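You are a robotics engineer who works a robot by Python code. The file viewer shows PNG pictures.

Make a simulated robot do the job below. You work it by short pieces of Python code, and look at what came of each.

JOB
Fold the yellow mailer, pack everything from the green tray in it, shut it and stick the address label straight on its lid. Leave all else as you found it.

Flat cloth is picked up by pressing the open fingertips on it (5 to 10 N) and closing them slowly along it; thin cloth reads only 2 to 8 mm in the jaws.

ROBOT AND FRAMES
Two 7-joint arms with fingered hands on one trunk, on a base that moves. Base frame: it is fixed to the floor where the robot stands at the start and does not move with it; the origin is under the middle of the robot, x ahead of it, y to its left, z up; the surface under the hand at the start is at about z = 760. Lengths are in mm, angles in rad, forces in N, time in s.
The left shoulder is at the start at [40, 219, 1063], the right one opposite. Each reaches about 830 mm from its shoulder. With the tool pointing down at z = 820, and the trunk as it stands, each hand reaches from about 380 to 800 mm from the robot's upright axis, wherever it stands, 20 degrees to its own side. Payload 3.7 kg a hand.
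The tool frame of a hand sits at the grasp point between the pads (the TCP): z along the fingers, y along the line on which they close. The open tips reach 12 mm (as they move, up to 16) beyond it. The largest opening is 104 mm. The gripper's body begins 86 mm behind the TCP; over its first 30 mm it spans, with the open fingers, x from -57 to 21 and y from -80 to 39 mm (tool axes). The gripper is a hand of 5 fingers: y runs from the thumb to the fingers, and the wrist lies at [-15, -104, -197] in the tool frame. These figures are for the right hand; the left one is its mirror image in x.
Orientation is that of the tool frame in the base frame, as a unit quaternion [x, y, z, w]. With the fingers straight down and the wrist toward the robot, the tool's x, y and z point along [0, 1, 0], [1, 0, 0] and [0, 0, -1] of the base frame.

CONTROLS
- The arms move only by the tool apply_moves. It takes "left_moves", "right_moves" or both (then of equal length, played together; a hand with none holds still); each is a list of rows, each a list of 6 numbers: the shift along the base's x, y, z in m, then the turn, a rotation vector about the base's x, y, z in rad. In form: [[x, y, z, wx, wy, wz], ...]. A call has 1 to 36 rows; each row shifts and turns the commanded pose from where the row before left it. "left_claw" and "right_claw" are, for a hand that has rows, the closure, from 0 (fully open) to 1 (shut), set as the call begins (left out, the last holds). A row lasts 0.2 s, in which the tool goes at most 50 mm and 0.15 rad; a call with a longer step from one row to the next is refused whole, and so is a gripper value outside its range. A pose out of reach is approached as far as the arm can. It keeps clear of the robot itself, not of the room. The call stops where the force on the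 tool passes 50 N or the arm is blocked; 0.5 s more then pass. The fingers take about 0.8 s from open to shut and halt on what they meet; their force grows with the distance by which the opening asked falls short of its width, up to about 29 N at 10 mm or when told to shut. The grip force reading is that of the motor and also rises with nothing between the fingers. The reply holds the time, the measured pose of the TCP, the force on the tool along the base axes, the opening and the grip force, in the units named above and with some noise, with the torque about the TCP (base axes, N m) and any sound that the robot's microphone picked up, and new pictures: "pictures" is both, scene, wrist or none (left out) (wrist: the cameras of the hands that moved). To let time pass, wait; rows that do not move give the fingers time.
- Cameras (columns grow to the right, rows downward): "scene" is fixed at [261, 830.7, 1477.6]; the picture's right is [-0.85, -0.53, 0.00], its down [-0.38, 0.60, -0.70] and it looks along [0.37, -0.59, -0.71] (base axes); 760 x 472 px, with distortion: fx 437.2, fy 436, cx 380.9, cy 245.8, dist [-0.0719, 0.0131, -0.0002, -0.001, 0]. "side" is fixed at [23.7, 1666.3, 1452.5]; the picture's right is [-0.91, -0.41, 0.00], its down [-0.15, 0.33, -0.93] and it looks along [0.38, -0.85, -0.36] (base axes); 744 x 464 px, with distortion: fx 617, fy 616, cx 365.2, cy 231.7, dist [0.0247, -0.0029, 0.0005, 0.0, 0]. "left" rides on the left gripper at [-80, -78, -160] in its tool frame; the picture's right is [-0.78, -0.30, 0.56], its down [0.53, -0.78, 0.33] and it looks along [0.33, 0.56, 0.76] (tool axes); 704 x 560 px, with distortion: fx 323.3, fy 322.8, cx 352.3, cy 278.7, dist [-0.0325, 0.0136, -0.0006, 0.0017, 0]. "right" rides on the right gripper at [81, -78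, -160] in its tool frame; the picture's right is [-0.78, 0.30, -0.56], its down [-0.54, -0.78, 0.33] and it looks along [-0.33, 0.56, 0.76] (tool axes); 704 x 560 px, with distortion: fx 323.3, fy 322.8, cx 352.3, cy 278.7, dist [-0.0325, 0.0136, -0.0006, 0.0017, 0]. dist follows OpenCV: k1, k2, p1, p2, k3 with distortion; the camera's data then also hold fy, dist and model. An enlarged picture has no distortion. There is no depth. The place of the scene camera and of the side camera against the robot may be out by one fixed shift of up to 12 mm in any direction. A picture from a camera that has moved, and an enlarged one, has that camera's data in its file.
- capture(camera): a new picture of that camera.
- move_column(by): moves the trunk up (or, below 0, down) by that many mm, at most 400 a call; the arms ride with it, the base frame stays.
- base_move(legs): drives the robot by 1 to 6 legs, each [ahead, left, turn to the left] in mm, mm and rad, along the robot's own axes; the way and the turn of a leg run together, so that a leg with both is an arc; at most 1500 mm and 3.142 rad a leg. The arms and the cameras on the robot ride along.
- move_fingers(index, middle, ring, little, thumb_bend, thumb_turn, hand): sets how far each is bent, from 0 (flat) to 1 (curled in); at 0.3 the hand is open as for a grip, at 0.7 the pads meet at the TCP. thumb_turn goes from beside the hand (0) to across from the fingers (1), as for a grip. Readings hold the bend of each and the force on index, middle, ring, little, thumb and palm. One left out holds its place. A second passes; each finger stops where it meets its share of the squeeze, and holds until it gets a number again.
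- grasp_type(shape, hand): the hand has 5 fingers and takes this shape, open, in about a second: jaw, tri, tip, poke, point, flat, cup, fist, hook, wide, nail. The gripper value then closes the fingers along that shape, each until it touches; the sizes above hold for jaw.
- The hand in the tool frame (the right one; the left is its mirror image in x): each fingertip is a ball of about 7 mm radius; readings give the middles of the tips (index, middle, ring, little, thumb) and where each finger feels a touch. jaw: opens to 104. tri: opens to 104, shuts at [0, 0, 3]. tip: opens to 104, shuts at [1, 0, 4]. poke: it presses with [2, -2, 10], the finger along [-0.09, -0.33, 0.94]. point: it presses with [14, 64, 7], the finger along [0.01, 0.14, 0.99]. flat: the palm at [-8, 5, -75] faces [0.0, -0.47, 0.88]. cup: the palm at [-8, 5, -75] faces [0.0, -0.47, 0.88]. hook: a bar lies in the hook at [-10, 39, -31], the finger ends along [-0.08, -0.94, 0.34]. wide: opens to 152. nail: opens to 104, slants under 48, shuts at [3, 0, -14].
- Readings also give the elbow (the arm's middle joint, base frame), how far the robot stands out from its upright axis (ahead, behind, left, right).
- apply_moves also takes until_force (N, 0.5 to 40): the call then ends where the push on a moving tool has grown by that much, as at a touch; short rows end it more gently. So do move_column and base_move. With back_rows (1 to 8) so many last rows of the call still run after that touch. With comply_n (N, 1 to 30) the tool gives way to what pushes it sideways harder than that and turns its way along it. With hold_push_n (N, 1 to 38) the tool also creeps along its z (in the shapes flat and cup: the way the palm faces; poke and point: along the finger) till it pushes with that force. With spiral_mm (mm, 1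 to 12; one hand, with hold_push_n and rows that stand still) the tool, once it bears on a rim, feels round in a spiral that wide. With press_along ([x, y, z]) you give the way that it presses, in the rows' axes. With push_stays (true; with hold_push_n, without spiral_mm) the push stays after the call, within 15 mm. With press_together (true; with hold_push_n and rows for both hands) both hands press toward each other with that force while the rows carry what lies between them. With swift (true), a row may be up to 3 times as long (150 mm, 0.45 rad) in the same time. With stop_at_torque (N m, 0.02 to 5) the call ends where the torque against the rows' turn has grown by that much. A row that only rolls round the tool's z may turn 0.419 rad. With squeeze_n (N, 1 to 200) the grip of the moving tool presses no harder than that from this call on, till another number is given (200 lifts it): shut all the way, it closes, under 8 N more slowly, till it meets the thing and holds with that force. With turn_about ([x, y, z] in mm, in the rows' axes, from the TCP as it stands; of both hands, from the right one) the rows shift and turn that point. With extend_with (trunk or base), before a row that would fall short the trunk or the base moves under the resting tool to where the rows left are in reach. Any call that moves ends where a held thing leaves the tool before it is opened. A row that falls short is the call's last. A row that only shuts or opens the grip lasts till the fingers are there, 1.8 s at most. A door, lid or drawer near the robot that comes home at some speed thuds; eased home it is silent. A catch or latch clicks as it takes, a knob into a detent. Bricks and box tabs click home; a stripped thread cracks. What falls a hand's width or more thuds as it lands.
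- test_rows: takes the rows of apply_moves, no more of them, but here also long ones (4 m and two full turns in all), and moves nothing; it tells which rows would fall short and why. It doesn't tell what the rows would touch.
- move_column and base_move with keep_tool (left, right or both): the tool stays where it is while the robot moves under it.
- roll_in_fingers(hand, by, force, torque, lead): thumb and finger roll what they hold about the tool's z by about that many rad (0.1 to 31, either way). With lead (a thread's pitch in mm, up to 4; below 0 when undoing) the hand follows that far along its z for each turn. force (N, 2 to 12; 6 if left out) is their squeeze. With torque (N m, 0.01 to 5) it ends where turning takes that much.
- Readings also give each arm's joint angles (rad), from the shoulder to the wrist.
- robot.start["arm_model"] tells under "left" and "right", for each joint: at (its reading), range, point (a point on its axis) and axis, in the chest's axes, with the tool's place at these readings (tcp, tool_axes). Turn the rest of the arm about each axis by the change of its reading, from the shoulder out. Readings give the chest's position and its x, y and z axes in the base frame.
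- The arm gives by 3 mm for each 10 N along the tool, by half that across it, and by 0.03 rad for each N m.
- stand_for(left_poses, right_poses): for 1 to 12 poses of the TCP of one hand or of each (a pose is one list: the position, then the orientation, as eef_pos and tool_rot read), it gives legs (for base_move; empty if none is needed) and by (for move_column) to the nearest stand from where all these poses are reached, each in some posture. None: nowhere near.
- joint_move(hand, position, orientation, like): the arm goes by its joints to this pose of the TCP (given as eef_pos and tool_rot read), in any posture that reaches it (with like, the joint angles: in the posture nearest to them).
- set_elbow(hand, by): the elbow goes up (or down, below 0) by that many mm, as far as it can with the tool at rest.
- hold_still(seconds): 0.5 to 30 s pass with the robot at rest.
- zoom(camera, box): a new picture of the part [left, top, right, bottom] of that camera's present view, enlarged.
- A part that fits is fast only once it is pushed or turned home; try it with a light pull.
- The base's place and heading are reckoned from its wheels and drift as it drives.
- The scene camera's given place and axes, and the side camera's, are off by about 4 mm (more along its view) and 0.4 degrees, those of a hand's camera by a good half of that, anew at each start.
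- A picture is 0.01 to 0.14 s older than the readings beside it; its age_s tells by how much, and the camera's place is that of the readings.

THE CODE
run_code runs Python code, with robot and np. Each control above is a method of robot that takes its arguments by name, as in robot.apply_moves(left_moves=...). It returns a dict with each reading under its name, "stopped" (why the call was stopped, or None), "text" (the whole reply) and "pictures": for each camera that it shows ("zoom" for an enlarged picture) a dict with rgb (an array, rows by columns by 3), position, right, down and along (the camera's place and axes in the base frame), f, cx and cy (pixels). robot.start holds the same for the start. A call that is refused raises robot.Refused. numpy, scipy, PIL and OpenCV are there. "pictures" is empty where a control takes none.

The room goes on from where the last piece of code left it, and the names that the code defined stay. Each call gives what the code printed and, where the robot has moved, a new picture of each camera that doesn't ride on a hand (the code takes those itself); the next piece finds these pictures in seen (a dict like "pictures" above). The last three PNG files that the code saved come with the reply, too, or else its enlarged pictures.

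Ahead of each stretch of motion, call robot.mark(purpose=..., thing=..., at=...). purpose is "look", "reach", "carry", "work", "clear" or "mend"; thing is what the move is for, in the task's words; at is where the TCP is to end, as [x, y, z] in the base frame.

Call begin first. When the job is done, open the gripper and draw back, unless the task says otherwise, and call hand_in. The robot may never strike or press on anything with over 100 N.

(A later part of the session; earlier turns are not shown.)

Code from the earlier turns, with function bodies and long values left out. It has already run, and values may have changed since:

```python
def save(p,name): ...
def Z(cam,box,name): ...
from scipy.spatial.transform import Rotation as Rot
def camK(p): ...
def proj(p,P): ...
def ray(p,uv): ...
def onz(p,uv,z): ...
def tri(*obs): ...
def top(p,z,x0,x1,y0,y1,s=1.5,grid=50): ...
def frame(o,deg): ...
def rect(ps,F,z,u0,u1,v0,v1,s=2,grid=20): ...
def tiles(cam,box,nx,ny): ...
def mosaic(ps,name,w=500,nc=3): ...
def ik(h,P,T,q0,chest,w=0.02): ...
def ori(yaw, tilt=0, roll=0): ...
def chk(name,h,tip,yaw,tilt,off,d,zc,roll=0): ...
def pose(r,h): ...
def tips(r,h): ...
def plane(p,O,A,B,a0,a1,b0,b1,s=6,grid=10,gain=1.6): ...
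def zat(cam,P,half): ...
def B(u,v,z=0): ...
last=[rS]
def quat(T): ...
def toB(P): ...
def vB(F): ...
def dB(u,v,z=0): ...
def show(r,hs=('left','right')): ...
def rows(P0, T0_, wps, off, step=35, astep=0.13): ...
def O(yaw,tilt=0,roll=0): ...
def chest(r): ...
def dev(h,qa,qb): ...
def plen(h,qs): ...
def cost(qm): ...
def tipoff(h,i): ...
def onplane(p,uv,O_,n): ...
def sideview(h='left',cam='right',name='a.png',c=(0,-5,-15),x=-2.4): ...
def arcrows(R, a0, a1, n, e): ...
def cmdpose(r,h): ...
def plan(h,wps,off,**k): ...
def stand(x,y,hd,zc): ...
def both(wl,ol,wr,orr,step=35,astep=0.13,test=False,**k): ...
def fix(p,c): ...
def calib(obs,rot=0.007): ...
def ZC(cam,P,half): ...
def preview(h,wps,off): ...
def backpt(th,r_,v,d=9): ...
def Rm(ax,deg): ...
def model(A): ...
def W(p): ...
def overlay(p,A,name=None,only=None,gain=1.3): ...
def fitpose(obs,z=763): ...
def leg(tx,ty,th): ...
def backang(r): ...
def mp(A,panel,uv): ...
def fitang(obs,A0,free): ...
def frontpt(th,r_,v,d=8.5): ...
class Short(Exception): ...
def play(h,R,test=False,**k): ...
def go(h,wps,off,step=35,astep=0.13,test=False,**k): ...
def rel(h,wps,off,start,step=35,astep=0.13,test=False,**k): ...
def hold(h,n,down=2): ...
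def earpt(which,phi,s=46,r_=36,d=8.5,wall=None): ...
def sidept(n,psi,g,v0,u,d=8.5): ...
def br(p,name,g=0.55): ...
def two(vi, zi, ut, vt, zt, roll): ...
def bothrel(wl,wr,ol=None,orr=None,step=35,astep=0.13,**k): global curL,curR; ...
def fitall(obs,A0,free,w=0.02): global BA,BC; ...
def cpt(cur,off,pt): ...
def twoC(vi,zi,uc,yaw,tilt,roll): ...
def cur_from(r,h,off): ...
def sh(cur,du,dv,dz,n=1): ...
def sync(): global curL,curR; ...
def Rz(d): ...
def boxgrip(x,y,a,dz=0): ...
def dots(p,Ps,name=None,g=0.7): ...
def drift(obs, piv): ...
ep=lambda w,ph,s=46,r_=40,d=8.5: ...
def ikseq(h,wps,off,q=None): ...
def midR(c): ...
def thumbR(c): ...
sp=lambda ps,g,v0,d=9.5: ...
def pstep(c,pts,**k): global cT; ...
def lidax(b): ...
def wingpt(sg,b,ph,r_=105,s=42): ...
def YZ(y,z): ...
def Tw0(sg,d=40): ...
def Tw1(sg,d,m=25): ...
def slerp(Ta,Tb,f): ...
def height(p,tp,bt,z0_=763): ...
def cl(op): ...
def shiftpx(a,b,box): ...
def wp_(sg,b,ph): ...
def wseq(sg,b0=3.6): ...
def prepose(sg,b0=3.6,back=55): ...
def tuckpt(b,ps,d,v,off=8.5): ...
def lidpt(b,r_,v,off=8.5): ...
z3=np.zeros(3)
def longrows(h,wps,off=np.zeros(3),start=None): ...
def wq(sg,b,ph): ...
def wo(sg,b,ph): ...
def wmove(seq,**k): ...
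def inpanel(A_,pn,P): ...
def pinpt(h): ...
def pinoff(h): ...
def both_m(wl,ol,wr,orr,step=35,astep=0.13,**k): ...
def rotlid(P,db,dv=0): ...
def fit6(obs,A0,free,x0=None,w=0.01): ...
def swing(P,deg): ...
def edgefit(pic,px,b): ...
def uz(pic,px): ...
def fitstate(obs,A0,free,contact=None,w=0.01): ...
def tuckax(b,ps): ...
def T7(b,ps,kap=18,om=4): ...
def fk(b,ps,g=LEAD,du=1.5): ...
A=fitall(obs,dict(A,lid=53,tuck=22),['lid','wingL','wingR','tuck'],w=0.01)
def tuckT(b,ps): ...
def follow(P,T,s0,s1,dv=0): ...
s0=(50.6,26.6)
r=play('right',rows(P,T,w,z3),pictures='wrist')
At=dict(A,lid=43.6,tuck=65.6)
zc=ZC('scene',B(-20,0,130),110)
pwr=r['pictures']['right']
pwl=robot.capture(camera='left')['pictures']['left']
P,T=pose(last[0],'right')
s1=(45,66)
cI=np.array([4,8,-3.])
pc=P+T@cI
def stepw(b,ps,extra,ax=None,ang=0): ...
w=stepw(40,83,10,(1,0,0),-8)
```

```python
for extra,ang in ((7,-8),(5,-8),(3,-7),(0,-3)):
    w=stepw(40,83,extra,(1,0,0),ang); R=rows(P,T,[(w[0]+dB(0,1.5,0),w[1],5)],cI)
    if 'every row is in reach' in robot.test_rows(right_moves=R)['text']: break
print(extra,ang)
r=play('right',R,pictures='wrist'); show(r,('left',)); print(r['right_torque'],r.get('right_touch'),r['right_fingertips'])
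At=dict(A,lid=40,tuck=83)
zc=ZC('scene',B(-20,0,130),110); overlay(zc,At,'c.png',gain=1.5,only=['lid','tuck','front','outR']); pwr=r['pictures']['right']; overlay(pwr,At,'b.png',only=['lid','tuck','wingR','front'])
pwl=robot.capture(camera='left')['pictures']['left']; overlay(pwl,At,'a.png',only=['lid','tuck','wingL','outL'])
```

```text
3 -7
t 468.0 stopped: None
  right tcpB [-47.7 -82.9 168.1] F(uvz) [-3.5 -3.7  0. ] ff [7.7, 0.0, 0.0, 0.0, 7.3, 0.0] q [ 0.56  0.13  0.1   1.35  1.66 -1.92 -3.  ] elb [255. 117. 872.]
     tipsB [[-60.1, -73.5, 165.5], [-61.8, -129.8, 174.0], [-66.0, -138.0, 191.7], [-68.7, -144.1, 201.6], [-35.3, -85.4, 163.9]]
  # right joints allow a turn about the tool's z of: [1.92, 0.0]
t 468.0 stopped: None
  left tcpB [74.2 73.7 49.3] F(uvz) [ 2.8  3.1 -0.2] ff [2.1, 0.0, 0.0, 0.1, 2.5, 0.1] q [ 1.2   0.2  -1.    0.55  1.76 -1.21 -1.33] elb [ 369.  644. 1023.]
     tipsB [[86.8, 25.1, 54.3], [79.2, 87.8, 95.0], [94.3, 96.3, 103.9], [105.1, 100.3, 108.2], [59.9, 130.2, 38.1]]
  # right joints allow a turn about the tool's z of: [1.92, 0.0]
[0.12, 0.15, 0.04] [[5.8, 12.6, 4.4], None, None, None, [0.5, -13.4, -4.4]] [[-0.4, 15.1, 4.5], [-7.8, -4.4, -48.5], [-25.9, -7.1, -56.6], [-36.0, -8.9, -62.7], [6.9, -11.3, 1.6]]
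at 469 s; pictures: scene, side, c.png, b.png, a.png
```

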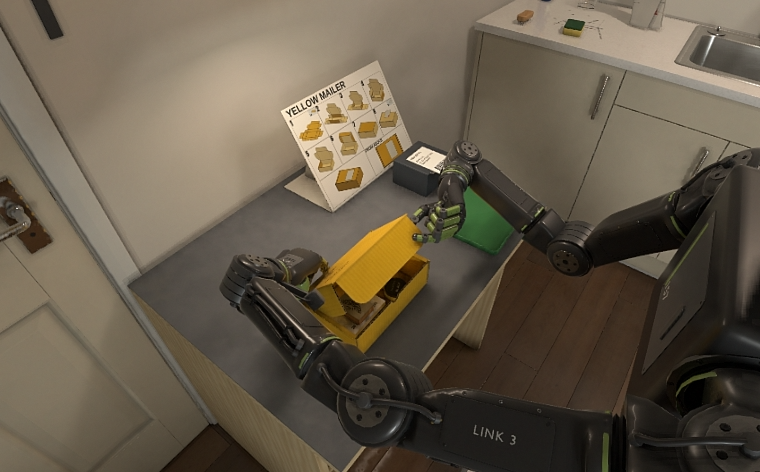

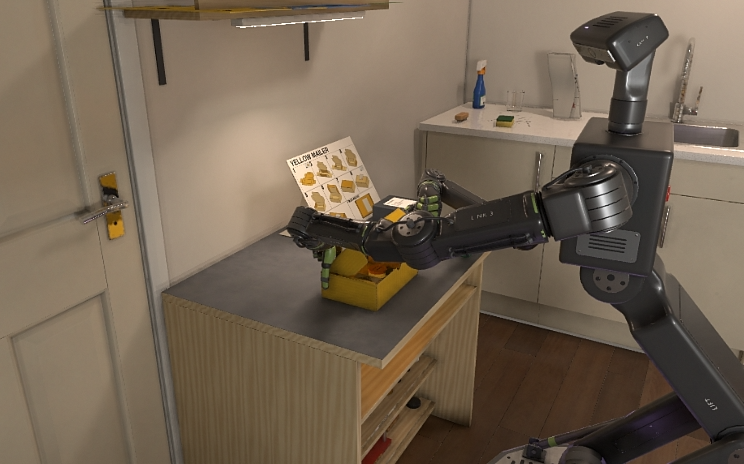

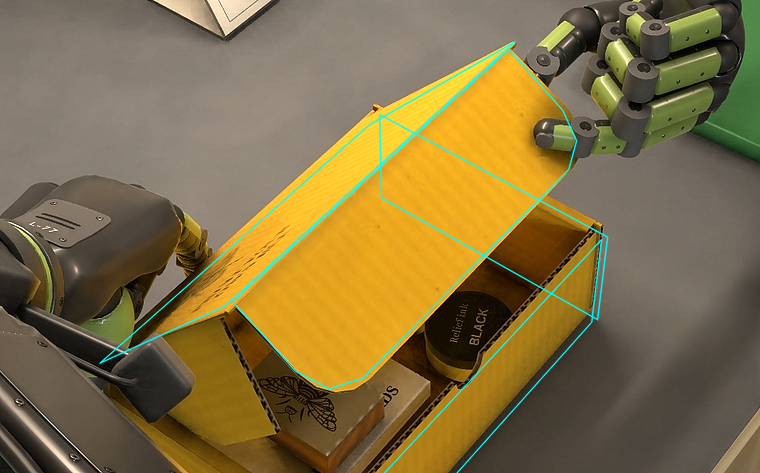

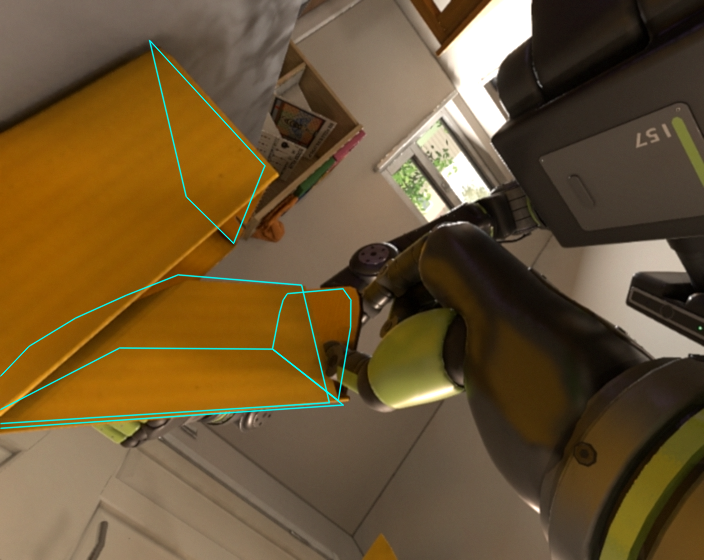

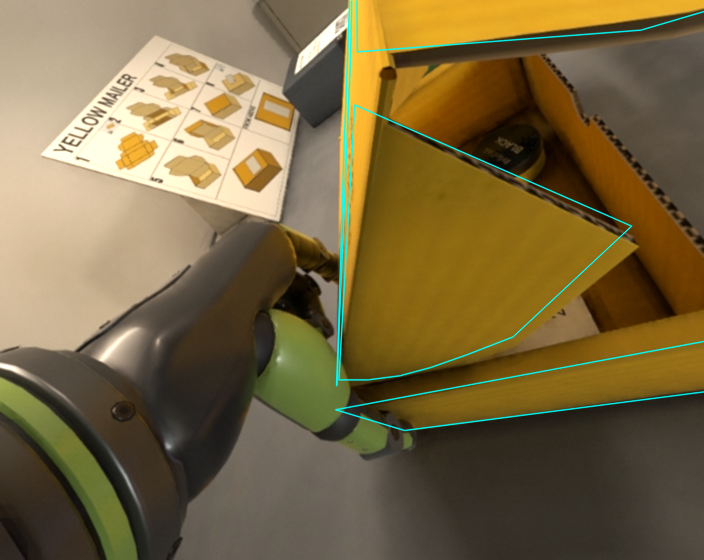

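```python
P,T=pose(last[0],'right'); pc=P+T@cI; s2=(41,81)
def unroll(deg): return Rot.from_rotvec(dB(0,1,0)*np.radians(deg)).as_matrix()@T
wps=[(follow(pc,T,s2,(b,p))[0]+dB(0,dv,0),unroll(a),n) for b,p,a,dv,n in [(42,74,12,-1,2),(44,64,30,-2,3),(46,54,52,-3,3),(47,48,68,-4,2)]]
robot.mark(purpose='clear',thing='tuck flap of the mailer lid',at=[float(x) for x in B(-65,-135,190)])
print(rows(P,T,wps,cI).__len__())
r=play('right',rows(P,T,wps,cI,astep=0.145),right_claw=0.68); show(r,('left',)); print(r['right_torque'],r.get('right_touch'),r['right_fingertips'])
pwl=robot.capture(camera='left')['pictures']['left']; br(pwl,'a.png',0.8)
zc=ZC('scene',B(-20,0,130),110); overlay(zc,dict(A,lid=47,tuck=48),'c.png',gain=1.5,only=['lid','tuck','front','outR'])
```

```text
11
t 473.0 stopped: None
  right tcpB [-59.4 -85.6 164.2] F(uvz) [0.  0.  1.6] ff [0.8, 0.1, 0.0, 0.0, 0.0, 0.0] q [ 0.52  0.23 -0.04  1.27  2.05 -1.66 -1.96] elb [240.  86. 871.]
     tipsB [[-71.9, -73.5, 181.3], [-57.9, -131.1, 179.9], [-45.4, -138.4, 189.5], [-36.4, -145.5, 197.0], [-45.0, -91.4, 144.0]]
  # right joints allow a turn about the tool's z of: [1.571, -1.396]
t 473.0 stopped: None
  left tcpB [74.  73.3 49.3] F(uvz) [ 0.8  1.2 -1.2] ff [0.8, 0.1, 0.1, 0.0, 1.2, 0.0] q [ 1.2   0.2  -1.    0.56  1.76 -1.21 -1.32] elb [ 368.  640. 1020.]
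     tipsB [[85.1, 24.5, 53.6], [78.9, 87.3, 95.0], [94.1, 95.8, 104.0], [104.9, 99.7, 108.3], [60.4, 125.6, 38.9]]
  # right joints allow a turn about the tool's z of: [1.571, -1.396]
[0.02, 0.02, -0.02] [[3.9, 19.9, 5.5], None, None, None, None] [[0.0, 24.0, 4.1], [-9.0, -4.4, -47.1], [-24.6, -6.5, -54.6], [-36.0, -8.1, -61.9], [0.0, -25.3, 3.0]]
at 474 s; pictures: scene, side, a.png, c.png
```

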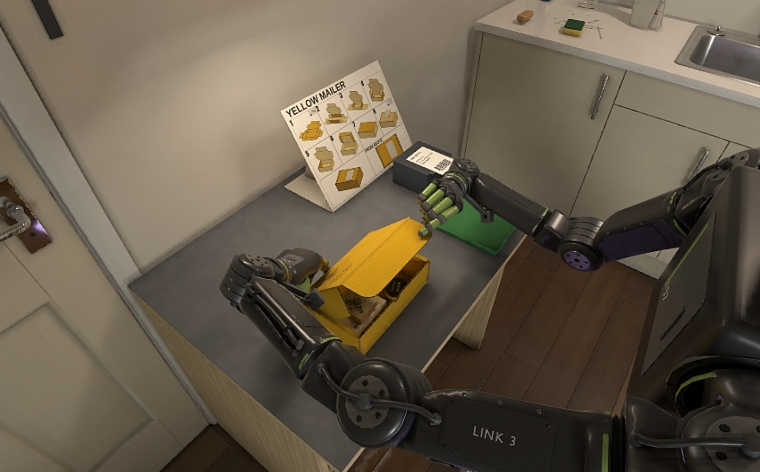

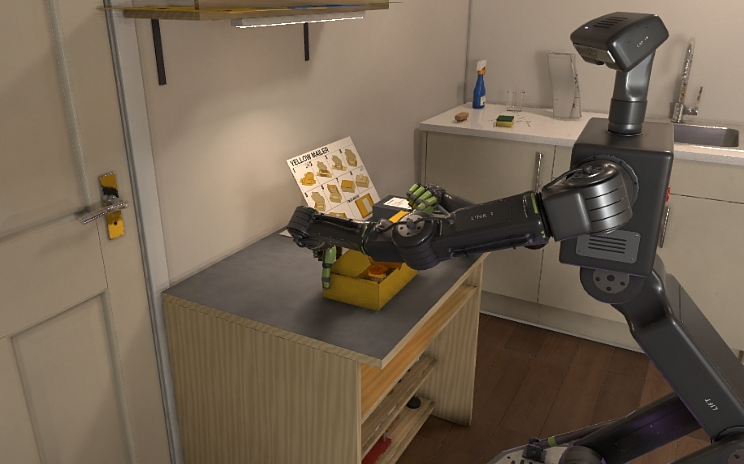

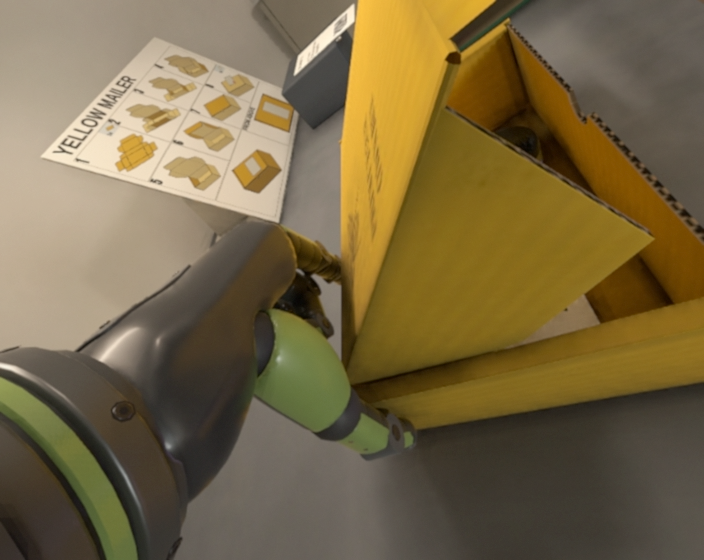

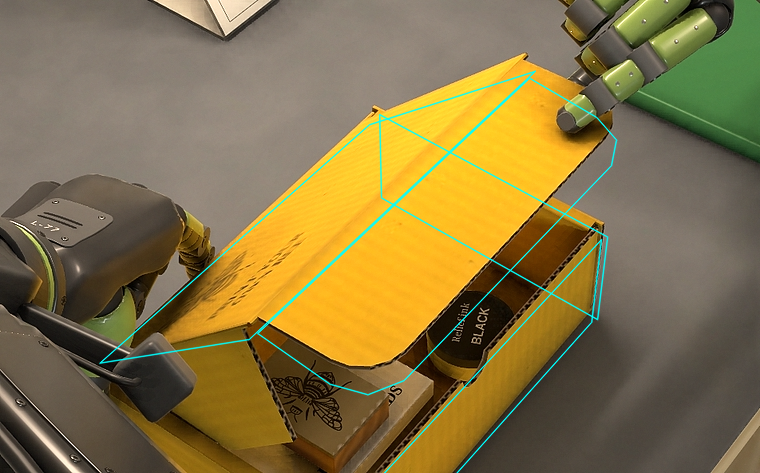

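```python
P,T=pose(last[0],'right'); oK=O(15,22); oth=np.array([0,-31.5,2.8]); VK=22
pre=tuckpt(45,41,44,VK,8+16)-oK@oth
robot.mark(purpose='reach',thing='tuck flap of the mailer lid',at=[float(x) for x in pre])
wps=[(P+dB(0,-14,3),T,1),(P+dB(-1,-36,9),slerp(T,oK,0.04),1),(B(-62,-138,208),slerp(T,oK,0.3)),(B(-58,-100,236),slerp(T,oK,0.58)),(B(-50,-20,232),slerp(T,oK,0.88)),(pre+dB(0,-3,8),oK),(pre,oK)]
ikseq('right',wps,z3); print(toB(pre))
r=go('right',wps,z3,astep=0.145,right_claw=0.55,pictures='wrist'); show(r,('left',)); print(r['right_fingertips'])
pwr=r['pictures']['right']; pwl=robot.capture(camera='left')['pictures']['left']
zc=ZC('scene',B(-20,0,130),110); br(zc,'c.png',0.7); br(pwr,'b.png',0.8); br(pwl,'a.png',0.8)
```

```text
Traceback (most recent call last):
  File "code11", line 15, in f
    p,t=fk(h,q); return np.r_[(p-Pc)/100,Rot.from_matrix(t@Tc.T).as_rotvec()*2,w*(q-q0)]
        ~~^^^^^
  File "code207", line 2, in fk
    def fk(b,ps,g=LEAD,du=1.5): return (tuckpt(b,ps,36,-82,0)+d7+dB(du,0,0),T7(b,ps+g),1)
                                        ~~~~~~^^^^^^^^^^^^^^^
  File "code162", line 12, in tuckpt
    rh,nh=lidax(b); p=np.radians(ps); t=np.cos(p)*rh+np.sin(p)*nh; no=np.sin(p)*rh-np.cos(p)*nh
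          ~~~~~^^^
  File "code127", line 3, in lidax
    b=np.radians(b); return np.array([-np.sin(b),0,np.cos(b)]),np.array([-np.cos(b),0,-np.sin(b)])
TypeError: ufunc 'radians' not supported for the input types, and the inputs could not be safely coerced to any supported types according to the casting rule ''safe''
at 474 s; pictures: none, as the robot has not moved
```

```python
import linecache
src=None
for i in range(1,120):
    L=linecache.getlines('code%d'%i)
    for j,l in enumerate(L):
        if l.startswith('def fk('):
            k=j+1
            while k<len(L) and (L[k].startswith(' ') or not L[k].strip()): k+=1
            src=''.join(L[j:k]); print(i); 
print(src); exec(src)
ikseq('right',wps,z3); print(toB(pre))
```

```text
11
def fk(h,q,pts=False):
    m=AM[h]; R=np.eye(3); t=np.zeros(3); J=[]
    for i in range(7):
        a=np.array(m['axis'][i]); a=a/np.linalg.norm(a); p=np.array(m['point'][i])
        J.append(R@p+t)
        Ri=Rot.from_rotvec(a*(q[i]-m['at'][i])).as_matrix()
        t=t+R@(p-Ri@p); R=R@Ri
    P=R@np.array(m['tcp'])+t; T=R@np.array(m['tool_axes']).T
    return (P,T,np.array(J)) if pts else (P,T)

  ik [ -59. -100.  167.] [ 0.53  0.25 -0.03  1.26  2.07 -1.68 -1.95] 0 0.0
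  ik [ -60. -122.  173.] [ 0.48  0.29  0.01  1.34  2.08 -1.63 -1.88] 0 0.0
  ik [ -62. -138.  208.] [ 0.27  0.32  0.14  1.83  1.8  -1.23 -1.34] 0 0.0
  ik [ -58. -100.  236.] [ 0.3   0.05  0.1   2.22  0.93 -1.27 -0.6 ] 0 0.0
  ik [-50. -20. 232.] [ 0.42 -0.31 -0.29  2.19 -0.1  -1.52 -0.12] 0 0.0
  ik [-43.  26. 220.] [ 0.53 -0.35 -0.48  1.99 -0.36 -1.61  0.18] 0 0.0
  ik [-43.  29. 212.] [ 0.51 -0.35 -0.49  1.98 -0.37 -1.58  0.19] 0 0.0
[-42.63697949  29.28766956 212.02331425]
at 474 s; pictures: none, as the robot has not moved
```

```python
r=go('right',wps,z3,astep=0.145,right_claw=0.55,pictures='wrist'); show(r,('left',)); print(r['right_fingertips'])
pwr=r['pictures']['right']; pwl=robot.capture(camera='left')['pictures']['left']
zc=ZC('scene',B(-20,0,130),110); br(zc,'c.png',0.7); br(pwr,'b.png',0.8); br(pwl,'a.png',0.8)
```

```text
t 480.1 stopped: None
  right tcpB [-43.5  30.1 209.8] F(uvz) [-0.  -0.6 -0.8] ff [0.1, 0.0, 0.1, 0.0, 0.0, 0.0] q [ 0.77  0.01 -0.78  1.99 -0.07 -1.69  0.65] elb [300. 173. 906.]
     tipsB [[-15.4, 37.9, 216.8], [-62.3, 15.9, 251.8], [-62.9, -0.4, 258.0], [-64.0, -12.5, 264.2], [-69.9, 22.5, 195.5]]
  # right joints allow a turn about the tool's z of: [0.698, -4.014]
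t 480.1 stopped: None
  left tcpB [72.2 74.2 49.7] F(uvz) [ 0.  -0.2 -0.3] ff [0.0, 0.0, 0.0, 0.0, 0.0, 0.1] q [ 1.19  0.2  -1.    0.56  1.76 -1.21 -1.32] elb [ 368.  640. 1020.]
     tipsB [[85.5, 19.4, 55.9], [77.2, 88.1, 95.4], [92.4, 96.5, 104.4], [103.1, 100.5, 108.7], [58.7, 130.4, 38.6]]
  # right joints allow a turn about the tool's z of: [0.698, -4.014]
[[0.2, 29.6, 4.5], [-9.0, -4.4, -47.1], [-24.6, -6.5, -54.6], [-36.0, -8.1, -61.9], [-0.5, -30.8, 2.9]]
at 481 s; pictures: scene, side, c.png, b.png, a.png
```

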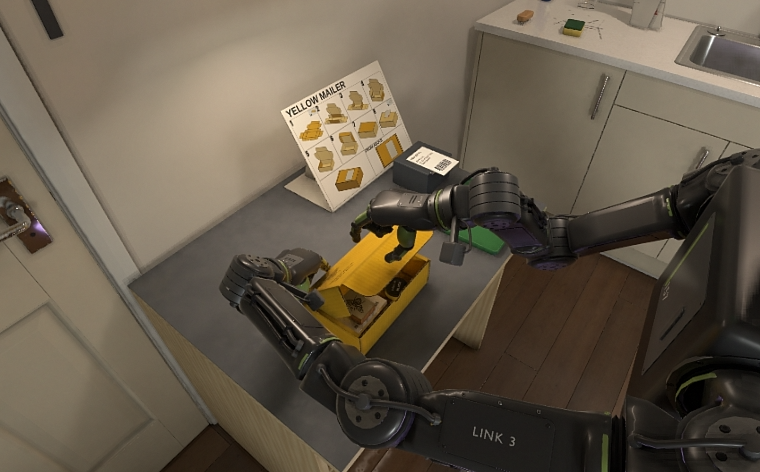

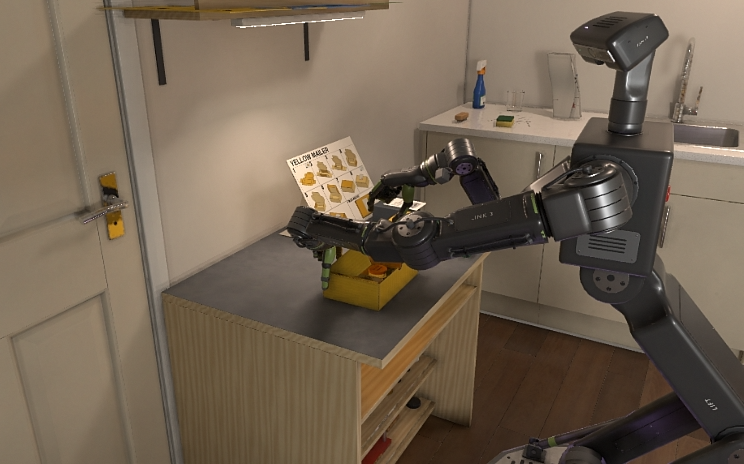

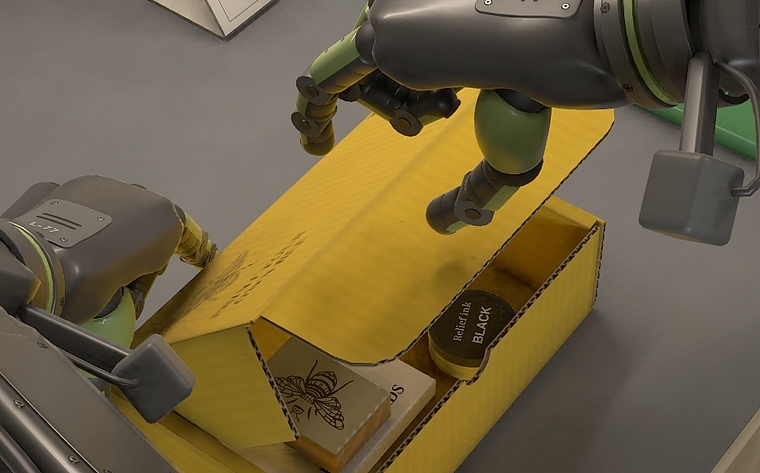

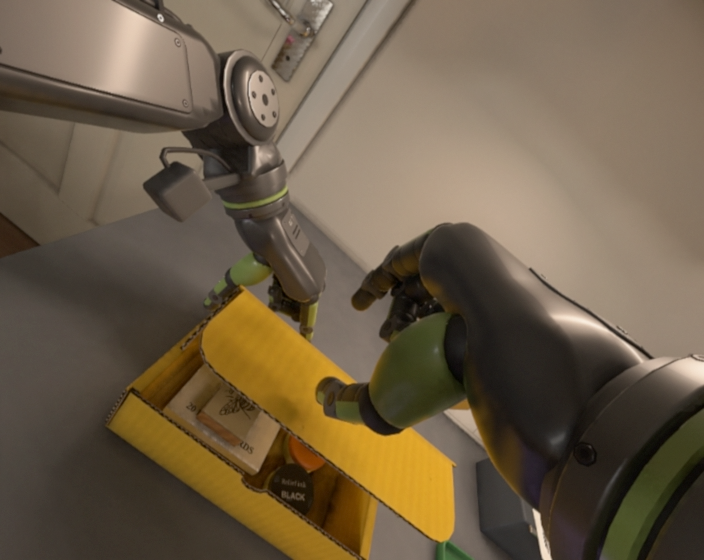

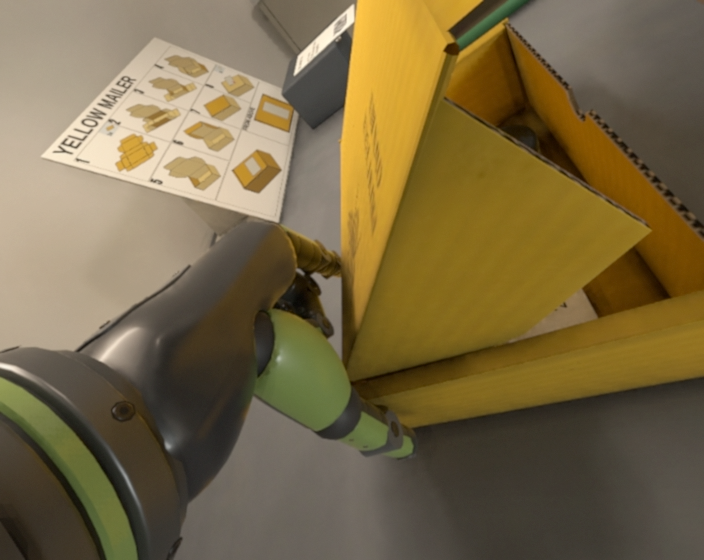

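```python
zd=ZC('side',B(-10,60,60),80); br(zd,'a.png',0.7)
obs=[(zc,'lid',(284,102),(249,324),.3),(zc,'outR',(-75,-182),(605,223),.3),(zc,'base',(-75,-116),(593,306),.3),(zc,'wingL',(258,162),(297,438),.3),(zc,'tuck',(346,78),(396,359),.15),
(pwr,'outL',(-75,182),(127,387),1),(pwr,'base',(-75,116),(107,426),1),(pwr,'lid',(284,102),(242,286),1),(pwr,'lid',(284,-102),(456,465),1),(pwr,'tuck',(346,78),(207,362),.5),(pwr,'tuck',(346,-78),(431,538),.5),(pwl,'lid',(284,102),(452,49),.3),(pwl,'wingL',(258,162),(650,230),.3),(pwl,'outR',(75,-182),(341,140),.6)]
A=fitall(obs,dict(A,lid=45,tuck=41),['lid','wingL','tuck'],w=0.01)
overlay(zc,A,'c.png',gain=1.5,only=['lid','tuck','front','outR']); overlay(pwr,A,'b.png',only=['lid','tuck','front','outL'])
print(toB(tips(last[0],'left')).round(1)[[0,4]],toB(tips(last[0],'right')).round(1)[[0,4]])
```

```text
BC [584.5 369.9 760. ] BA -4.3 moved uv 0.8 -4.1 turn 0.9
{'back': 90, 'lid': 45.4, 'front': 90, 'efL': 90, 'ebL': 90, 'outL': 90, 'topL': 90, 'inL': 90, 'efR': 90, 'ebR': 90, 'outR': 90, 'topR': 90, 'inR': 90, 'wingL': 85.4, 'wingR': 85.1, 'tuck': 40.1} res [ 1. -0.  1.  2.  2.  1.  0.  2.  2. -1. -1.  4. -4. -1. -1.  2. -5. -0.
  5.  4. -1. -0. -5.  2. -2.  1. -1. -0.]
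[[ 85.1  22.1  55.9]
 [ 60.1 133.6  38.6]] [[-15.5  42.2 216.8]
 [-70.2  27.7 195.5]]
at 483 s; pictures: a.png, c.png, b.png
```

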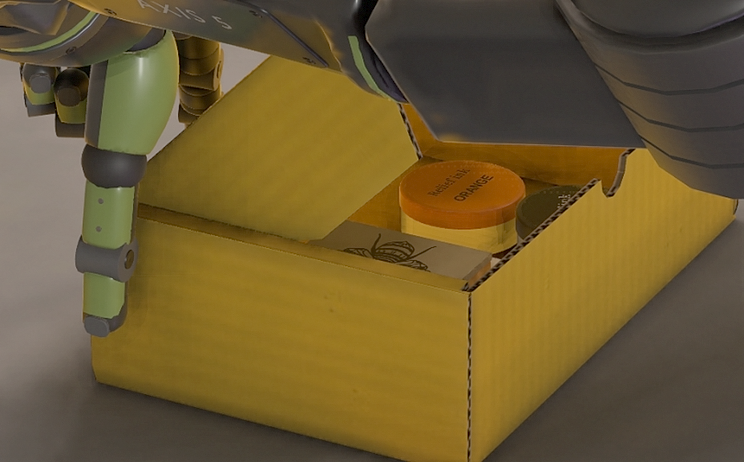

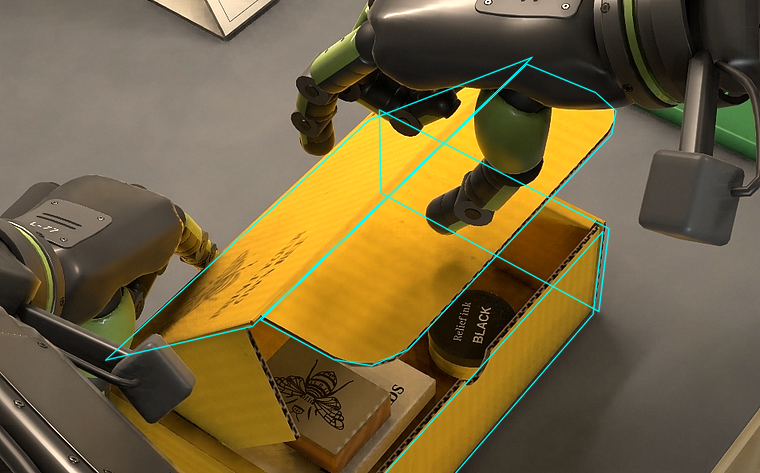

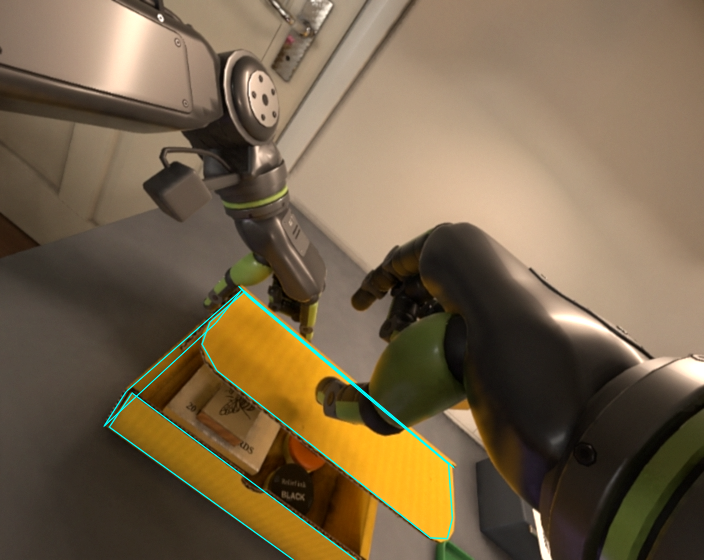

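```python
oth=np.array(last[0]['right_fingertips'][4]); VK=21
def sw(b,p,d,du,tilt,dz=0,n=1): return (tuckpt(b,p,d,VK,8)+dB(du,0,dz),O(15,tilt),n)
w1=[sw(45.4,37,50,0,22,0,2),sw(48,42,49.5,0.5,23),sw(51,47,49,1.5,24),sw(53,53,48.5,3,25),sw(55,60,47.5,4.5,26,-0.5),sw(56,68,47,6,27,-1),sw(56.5,76,46,7,28,-1)]
w2=[sw(57.5,84,45,7.5,30),sw(58.5,92,44,8,32),sw(60,99,43,8,33),sw(61,106,42,8,34),sw(69,106,42,8,41,0,4)]
print(robot.test_rows(right_moves=longrows('right',w1+w2,oth))['text'][:200])
robot.mark(purpose='work',thing='tuck flap of the mailer lid',at=[float(x) for x in w2[-1][0]-w2[-1][1]@oth])
r=play('right',rows(*pose(last[0],'right'),w1,oth),pictures='wrist'); show(r,('left',)); print(r.get('right_touch'),r['right_fingertips'])
pwr=r['pictures']['right']; pwl=robot.capture(camera='left')['pictures']['left']; At=dict(A,lid=56.5,tuck=76)
zc=ZC('scene',B(-20,0,110),110); overlay(zc,At,'c.png',gain=1.5,only=['lid','tuck','front','outR']); overlay(pwr,At,'b.png',only=['lid','tuck','front','outL']); br(pwl,'a.png',0.8)
```

```text
every row is in reach
right fingertips at the last pose, as now bent (base frame): [[569.0, 403.0, 880.0], [512.0, 383.0, 897.0], [508.0, 366.0, 901.0], [505.0, 354.0, 905.0], [523.0, 394.0, 841.0]]
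t 487.5 stopped: None
  right tcpB [-55.   28.1 141.8] F(uvz) [-3.4  1.1  3.2] ff [0.0, 0.0, 0.1, 0.0, 4.1, 0.0] q [ 0.61  0.16 -0.92  2.03 -0.19 -1.45  0.8 ] elb [258. 122. 874.]
     tipsB [[-27.7, 35.6, 151.4], [-77.4, 12.8, 181.6], [-78.5, -3.6, 187.3], [-80.2, -15.9, 193.0], [-82.6, 22.0, 123.2]]
  # right joints allow a turn about the tool's z of: [0.698, -4.363]
t 487.5 stopped: None
  left tcpB [72.8 77.6 50.1] F(uvz) [ 1.9 -0.4  0. ] ff [1.4, 0.0, 0.0, 0.1, 0.0, 0.1] q [ 1.2   0.2  -1.    0.55  1.76 -1.21 -1.33] elb [ 372.  643. 1019.]
     tipsB [[86.6, 21.5, 57.4], [78.0, 91.6, 95.7], [93.4, 99.9, 104.7], [104.2, 103.7, 109.0], [60.0, 134.0, 38.9]]
  # right joints allow a turn about the tool's z of: [0.698, -4.363]
[None, None, None, None, [-5.0, -37.2, 11.0]] [[0.2, 29.6, 4.5], [-9.0, -4.4, -47.1], [-24.6, -6.5, -54.6], [-36.0, -8.1, -61.9], [1.1, -33.6, 3.6]]
at 488 s; pictures: scene, side, c.png, b.png, a.png
```

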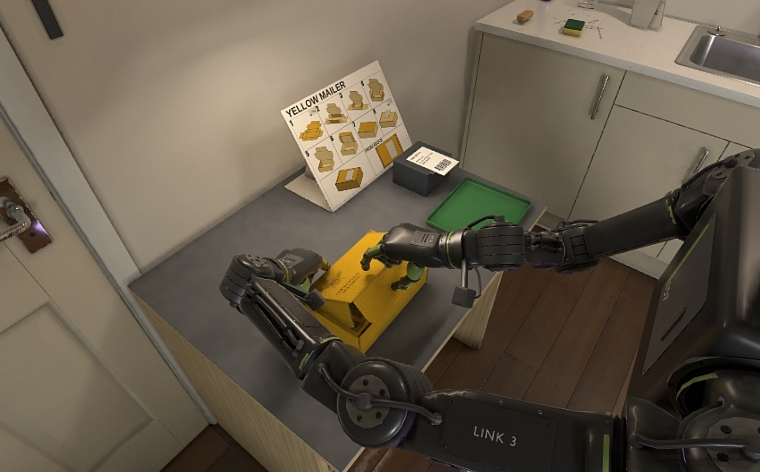

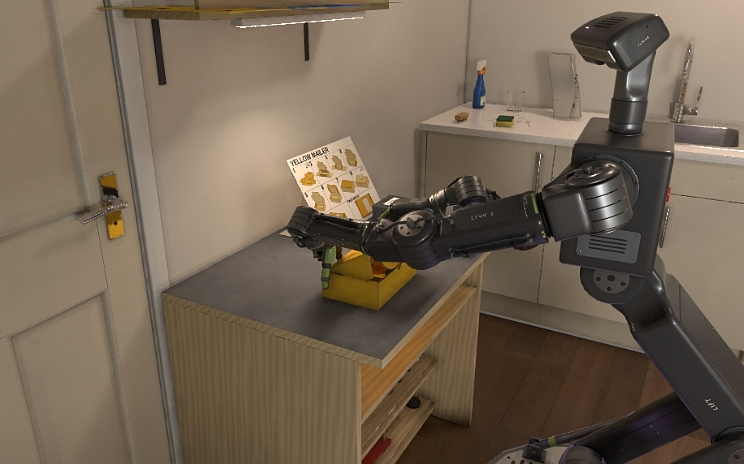

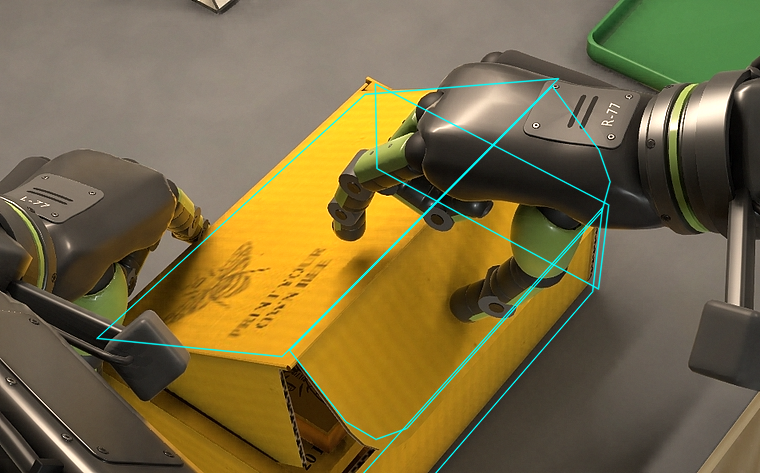

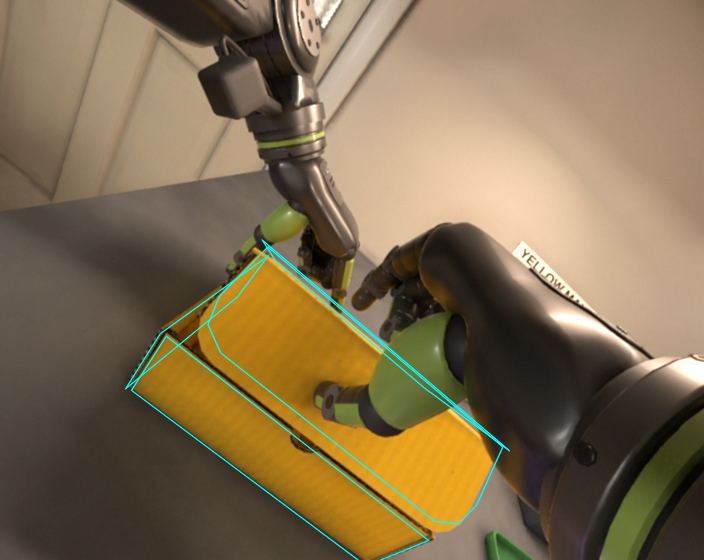

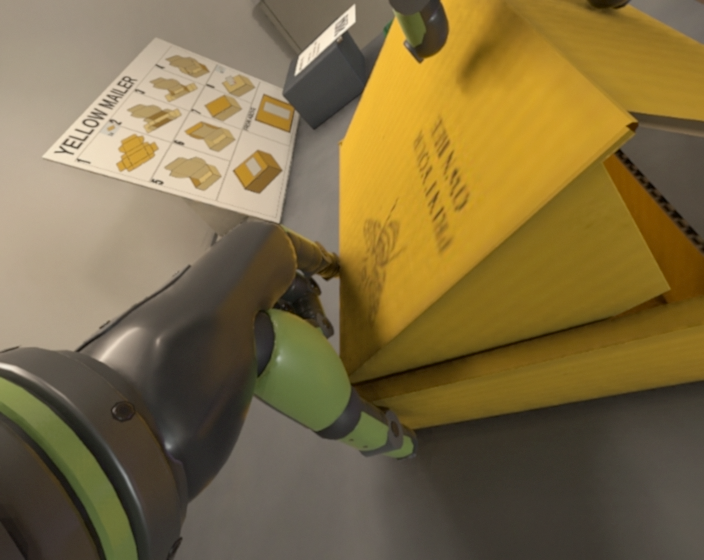

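```python
zd=ZC('side',B(-30,60,70),70); br(zd,'a.png',0.7); zb=Z('right',[110,230,350,470],'b.png'); br(zb,'b.png',0.7); br(zc,'c.png',0.7)
```

```text
at 491 s; pictures: a.png, b.png, c.png
```

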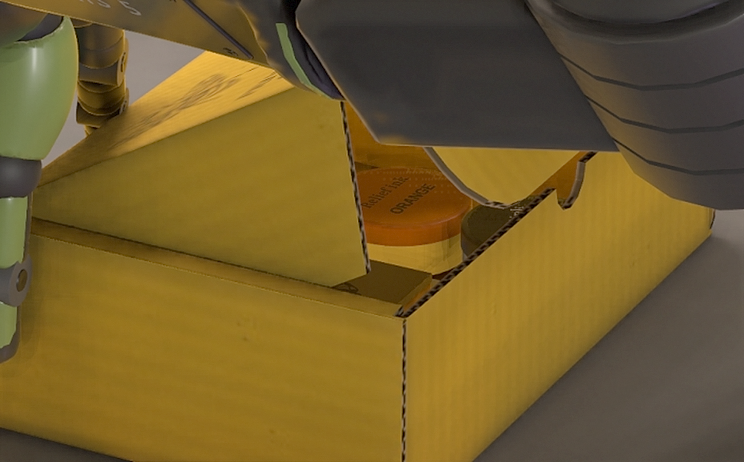

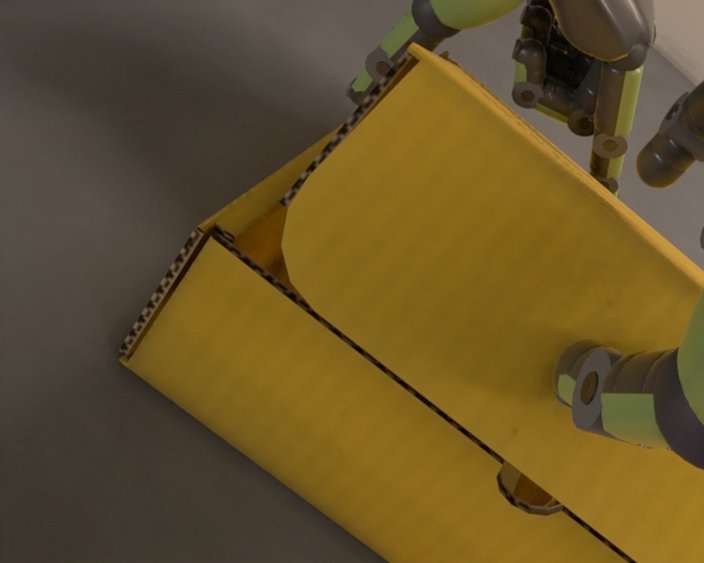

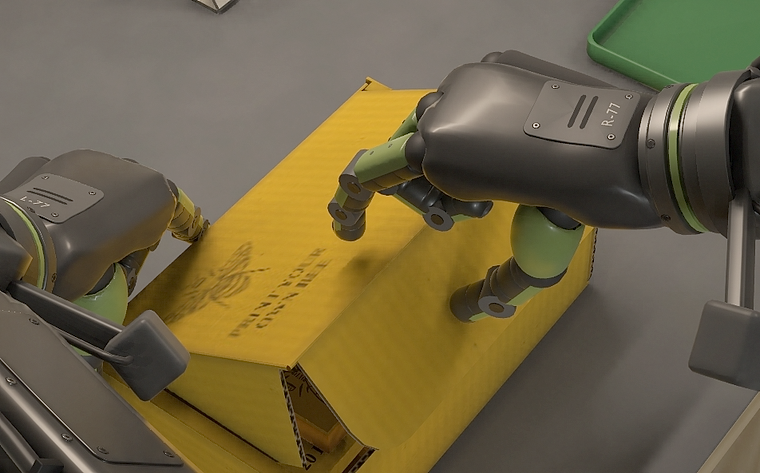

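```python
obs=[(zd,'outL',(-75,182),(401,320),.15),(zd,'wingL',(258,162),(367,273),.15),(zd,'tuck',(346,78),(505,206),.12),(zc,'lid',(284,102),(288,368),.3),(zc,'outR',(75,-182),(369,77),.3),(zc,'base',(-75,-116),(588,283),.3),(zc,'wingL',(258,162),(304,466),.3),
(zb,'outL',(-75,182),(198,228),.4),(zb,'base',(-75,116),(119,359),.4),(zb,'lid',(284,102),(413,46),.4),(zb,'tuck',(346,78),(294,287),.3),(zb,'wingL',(258,162),(286,204),.3),(pwl,'lid',(284,102),(634,127),.3),(pwl,'wingL',(258,162),(669,289),.3),(pwl,'outR',(75,-182),(340,144),.6)]
A=fitall(obs,dict(A,lid=60,tuck=72),['lid','wingL','tuck'],w=0.01)
r=robot.hold_still(seconds=0.5); show(r); P,T=pose(r,'right'); t=tips(r,'right'); print(r['right_mean force'],r['left_mean force'],r.get('right_touch'))
print('thumb',(inpanel(A,'tuck',t[4])-[284,0,1.5]).round(1),'touch',(inpanel(A,'tuck',P+T@np.array(r['right_touch'][4]))-[284,0,1.5]).round(1),'index',(inpanel(A,'lid',t[0])-[142,0,1.5]).round(1),'tip',toB(mp(A,'tuck',(346,0))).round(1))
overlay(zb,A,'b.png',gain=1.6,only=['lid','tuck','front','outL'])
```

```text
BC [587.4 372.  760. ] BA -4.2 moved uv 2.7 2.3 turn 0.1
{'back': 90, 'lid': 60.2, 'front': 90, 'efL': 90, 'ebL': 90, 'outL': 90, 'topL': 90, 'inL': 90, 'efR': 90, 'ebR': 90, 'outR': 90, 'topR': 90, 'inR': 90, 'wingL': 88.3, 'wingR': 85.1, 'tuck': 76.6} res [ 1.  1.  0.  1.  2.  0. -1.  1. -0.  2.  1.  1. -0.  1. -3.  1. -5. -1.
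 -1.  0.  4.  5. -2.  1. -5.  2. -2. -0. -1. -1.]
t 493.5 stopped: None
  left tcpB [70.7 75.  49.1] F(uvz) [ 2.5  1.8 -0.1] ff [2.4, 0.0, 0.0, 0.0, 0.1, 0.0] q [ 1.2   0.2  -1.    0.55  1.76 -1.2  -1.32] elb [ 370.  640. 1019.]
     tipsB [[84.5, 16.6, 57.7], [76.0, 89.0, 94.7], [91.3, 97.3, 103.6], [102.1, 101.1, 107.9], [57.8, 131.4, 37.9]]
  right tcpB [-57.7  25.8 141.4] F(uvz) [-4.2 -0.6  2.1] ff [0.1, 0.0, 0.0, 0.0, 3.9, 0.0] q [ 0.61  0.17 -0.92  2.03 -0.19 -1.45  0.8 ] elb [258. 122. 874.]
     tipsB [[-30.3, 33.1, 150.9], [-80.0, 10.5, 181.2], [-81.2, -6.0, 186.9], [-82.9, -18.2, 192.6], [-83.8, 18.1, 123.9]]
[-3.34, 0.25, 1.6] [2.28, 0.34, 0.63] [None, None, None, None, [-5.8, -33.9, 10.8]]
thumb [ 35.5  18.1 -13.5] touch [38.9 13.9 -5.9] index [130.3  33.1 -18.7] tip [-92.2   0.   95.4]
at 494 s; pictures: scene, side, b.png
```

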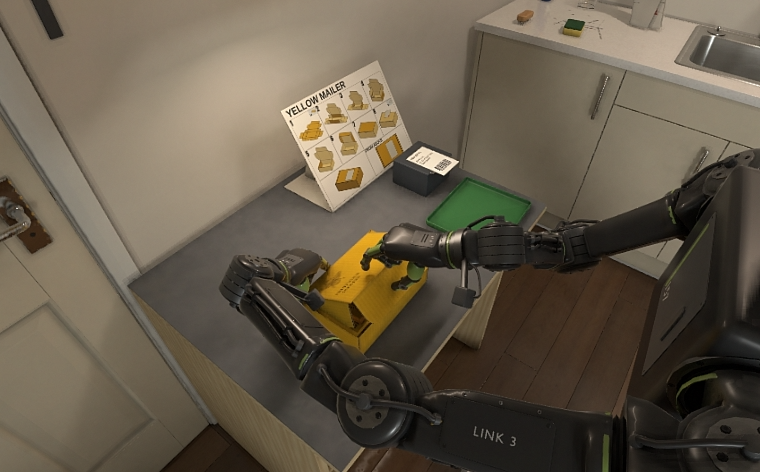

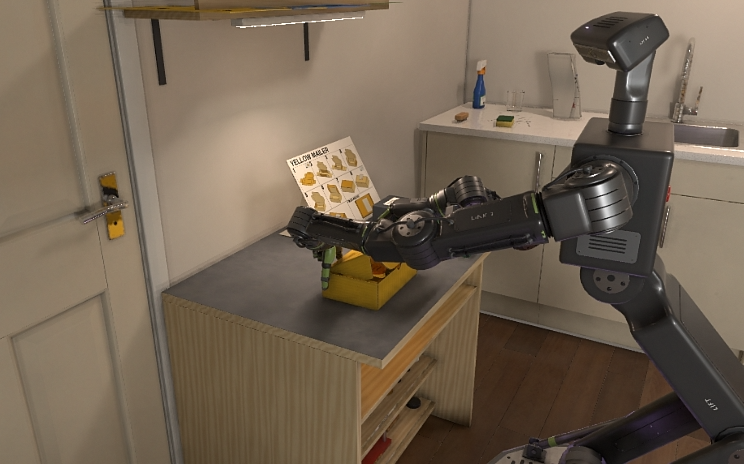

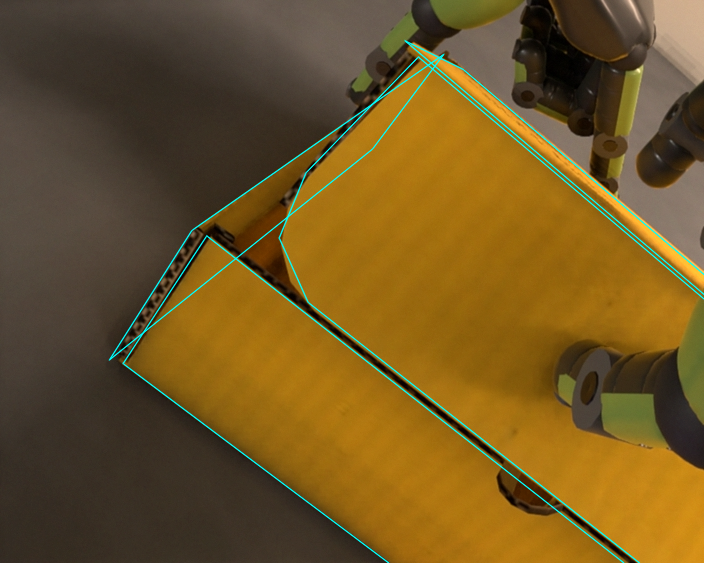

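```python
oc=np.array([-2,-33.5,7.]); oi=np.array(r['right_fingertips'][0]); pc=P+T@oc; s3=(60.2,75)
def tiltby(T_,deg): return Rot.from_rotvec(dB(0,-1,0)*np.radians(deg)).as_matrix()@T_
for dt in (4,8,12,16):
    e=follow(pc,T,s3,(60,107))[0]; Tn=tiltby(T,dt); print(dt,(inpanel(dict(A,lid=60),'lid',e+Tn@(oi-oc))-[142,0,1.5]).round(1),toB(e).round(1))
DT=10
wps=[(follow(pc,T,s3,(60.2-0.2*f,75+32*f))[0]+dB(3.5*f,0,0.5*f),tiltby(T,DT*f),1) for f in np.linspace(0,1,7)[1:]]
r=play('right',rows(P,T,wps,oc)+[[0]*6]*2,pictures='wrist'); show(r,('left',)); print(r['right_mean force'],r.get('right_touch'),r['right_fingertips'])
pwr=r['pictures']['right']; pwl=robot.capture(camera='left')['pictures']['left']
zd=ZC('side',B(-30,60,70),70); br(zd,'a.png',0.7); zb=Z('right',[110,230,350,470],'b.png'); br(zb,'b.png',0.7); zc=ZC('scene',B(-40,30,90),90); br(zc,'c.png',0.7)
```

```text
4 [113.5  33.1 -16.5] [-66.9  17.2 106.4]
8 [117.4  33.1 -18.2] [-66.9  17.2 106.4]
12 [121.4  33.1 -19.6] [-66.9  17.2 106.4]
16 [125.6  33.1 -20.7] [-66.9  17.2 106.4]
t 497.9 stopped: None
  right tcpB [-42.7  24.9 131.6] F(uvz) [-4.6 -0.2  2.5] ff [0.1, 0.0, 0.0, 0.0, 4.7, 0.1] q [ 0.55  0.22 -0.98  1.99 -0.4  -1.25  0.88] elb [242. 106. 864.]
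     tipsB [[-17.5, 32.4, 145.9], [-71.7, 9.5, 166.8], [-73.8, -6.9, 172.1], [-76.5, -19.2, 177.4], [-64.6, 19.0, 109.8]]
  # right joints allow a turn about the tool's z of: [0.698, -4.887]
t 497.9 stopped: None
  left tcpB [70.7 74.7 49.3] F(uvz) [ 2.8  0.6 -0.2] ff [2.4, 0.0, 0.0, 0.0, 0.1, 0.0] q [ 1.2   0.2  -1.    0.55  1.76 -1.2  -1.32] elb [ 371.  640. 1021.]
     tipsB [[84.5, 16.3, 57.9], [76.0, 88.7, 94.9], [91.3, 97.0, 103.8], [102.2, 100.9, 108.1], [57.8, 131.1, 38.1]]
  # right joints allow a turn about the tool's z of: [0.698, -4.887]
[-5.35, 0.3, 2.72] [None, None, None, None, [-1.2, -27.3, 7.0]] [[0.2, 29.6, 4.5], [-9.0, -4.4, -47.1], [-24.6, -6.5, -54.6], [-36.0, -8.1, -61.9], [0.7, -31.3, 3.6]]
at 500 s; pictures: scene, side, a.png, b.png, c.png
```

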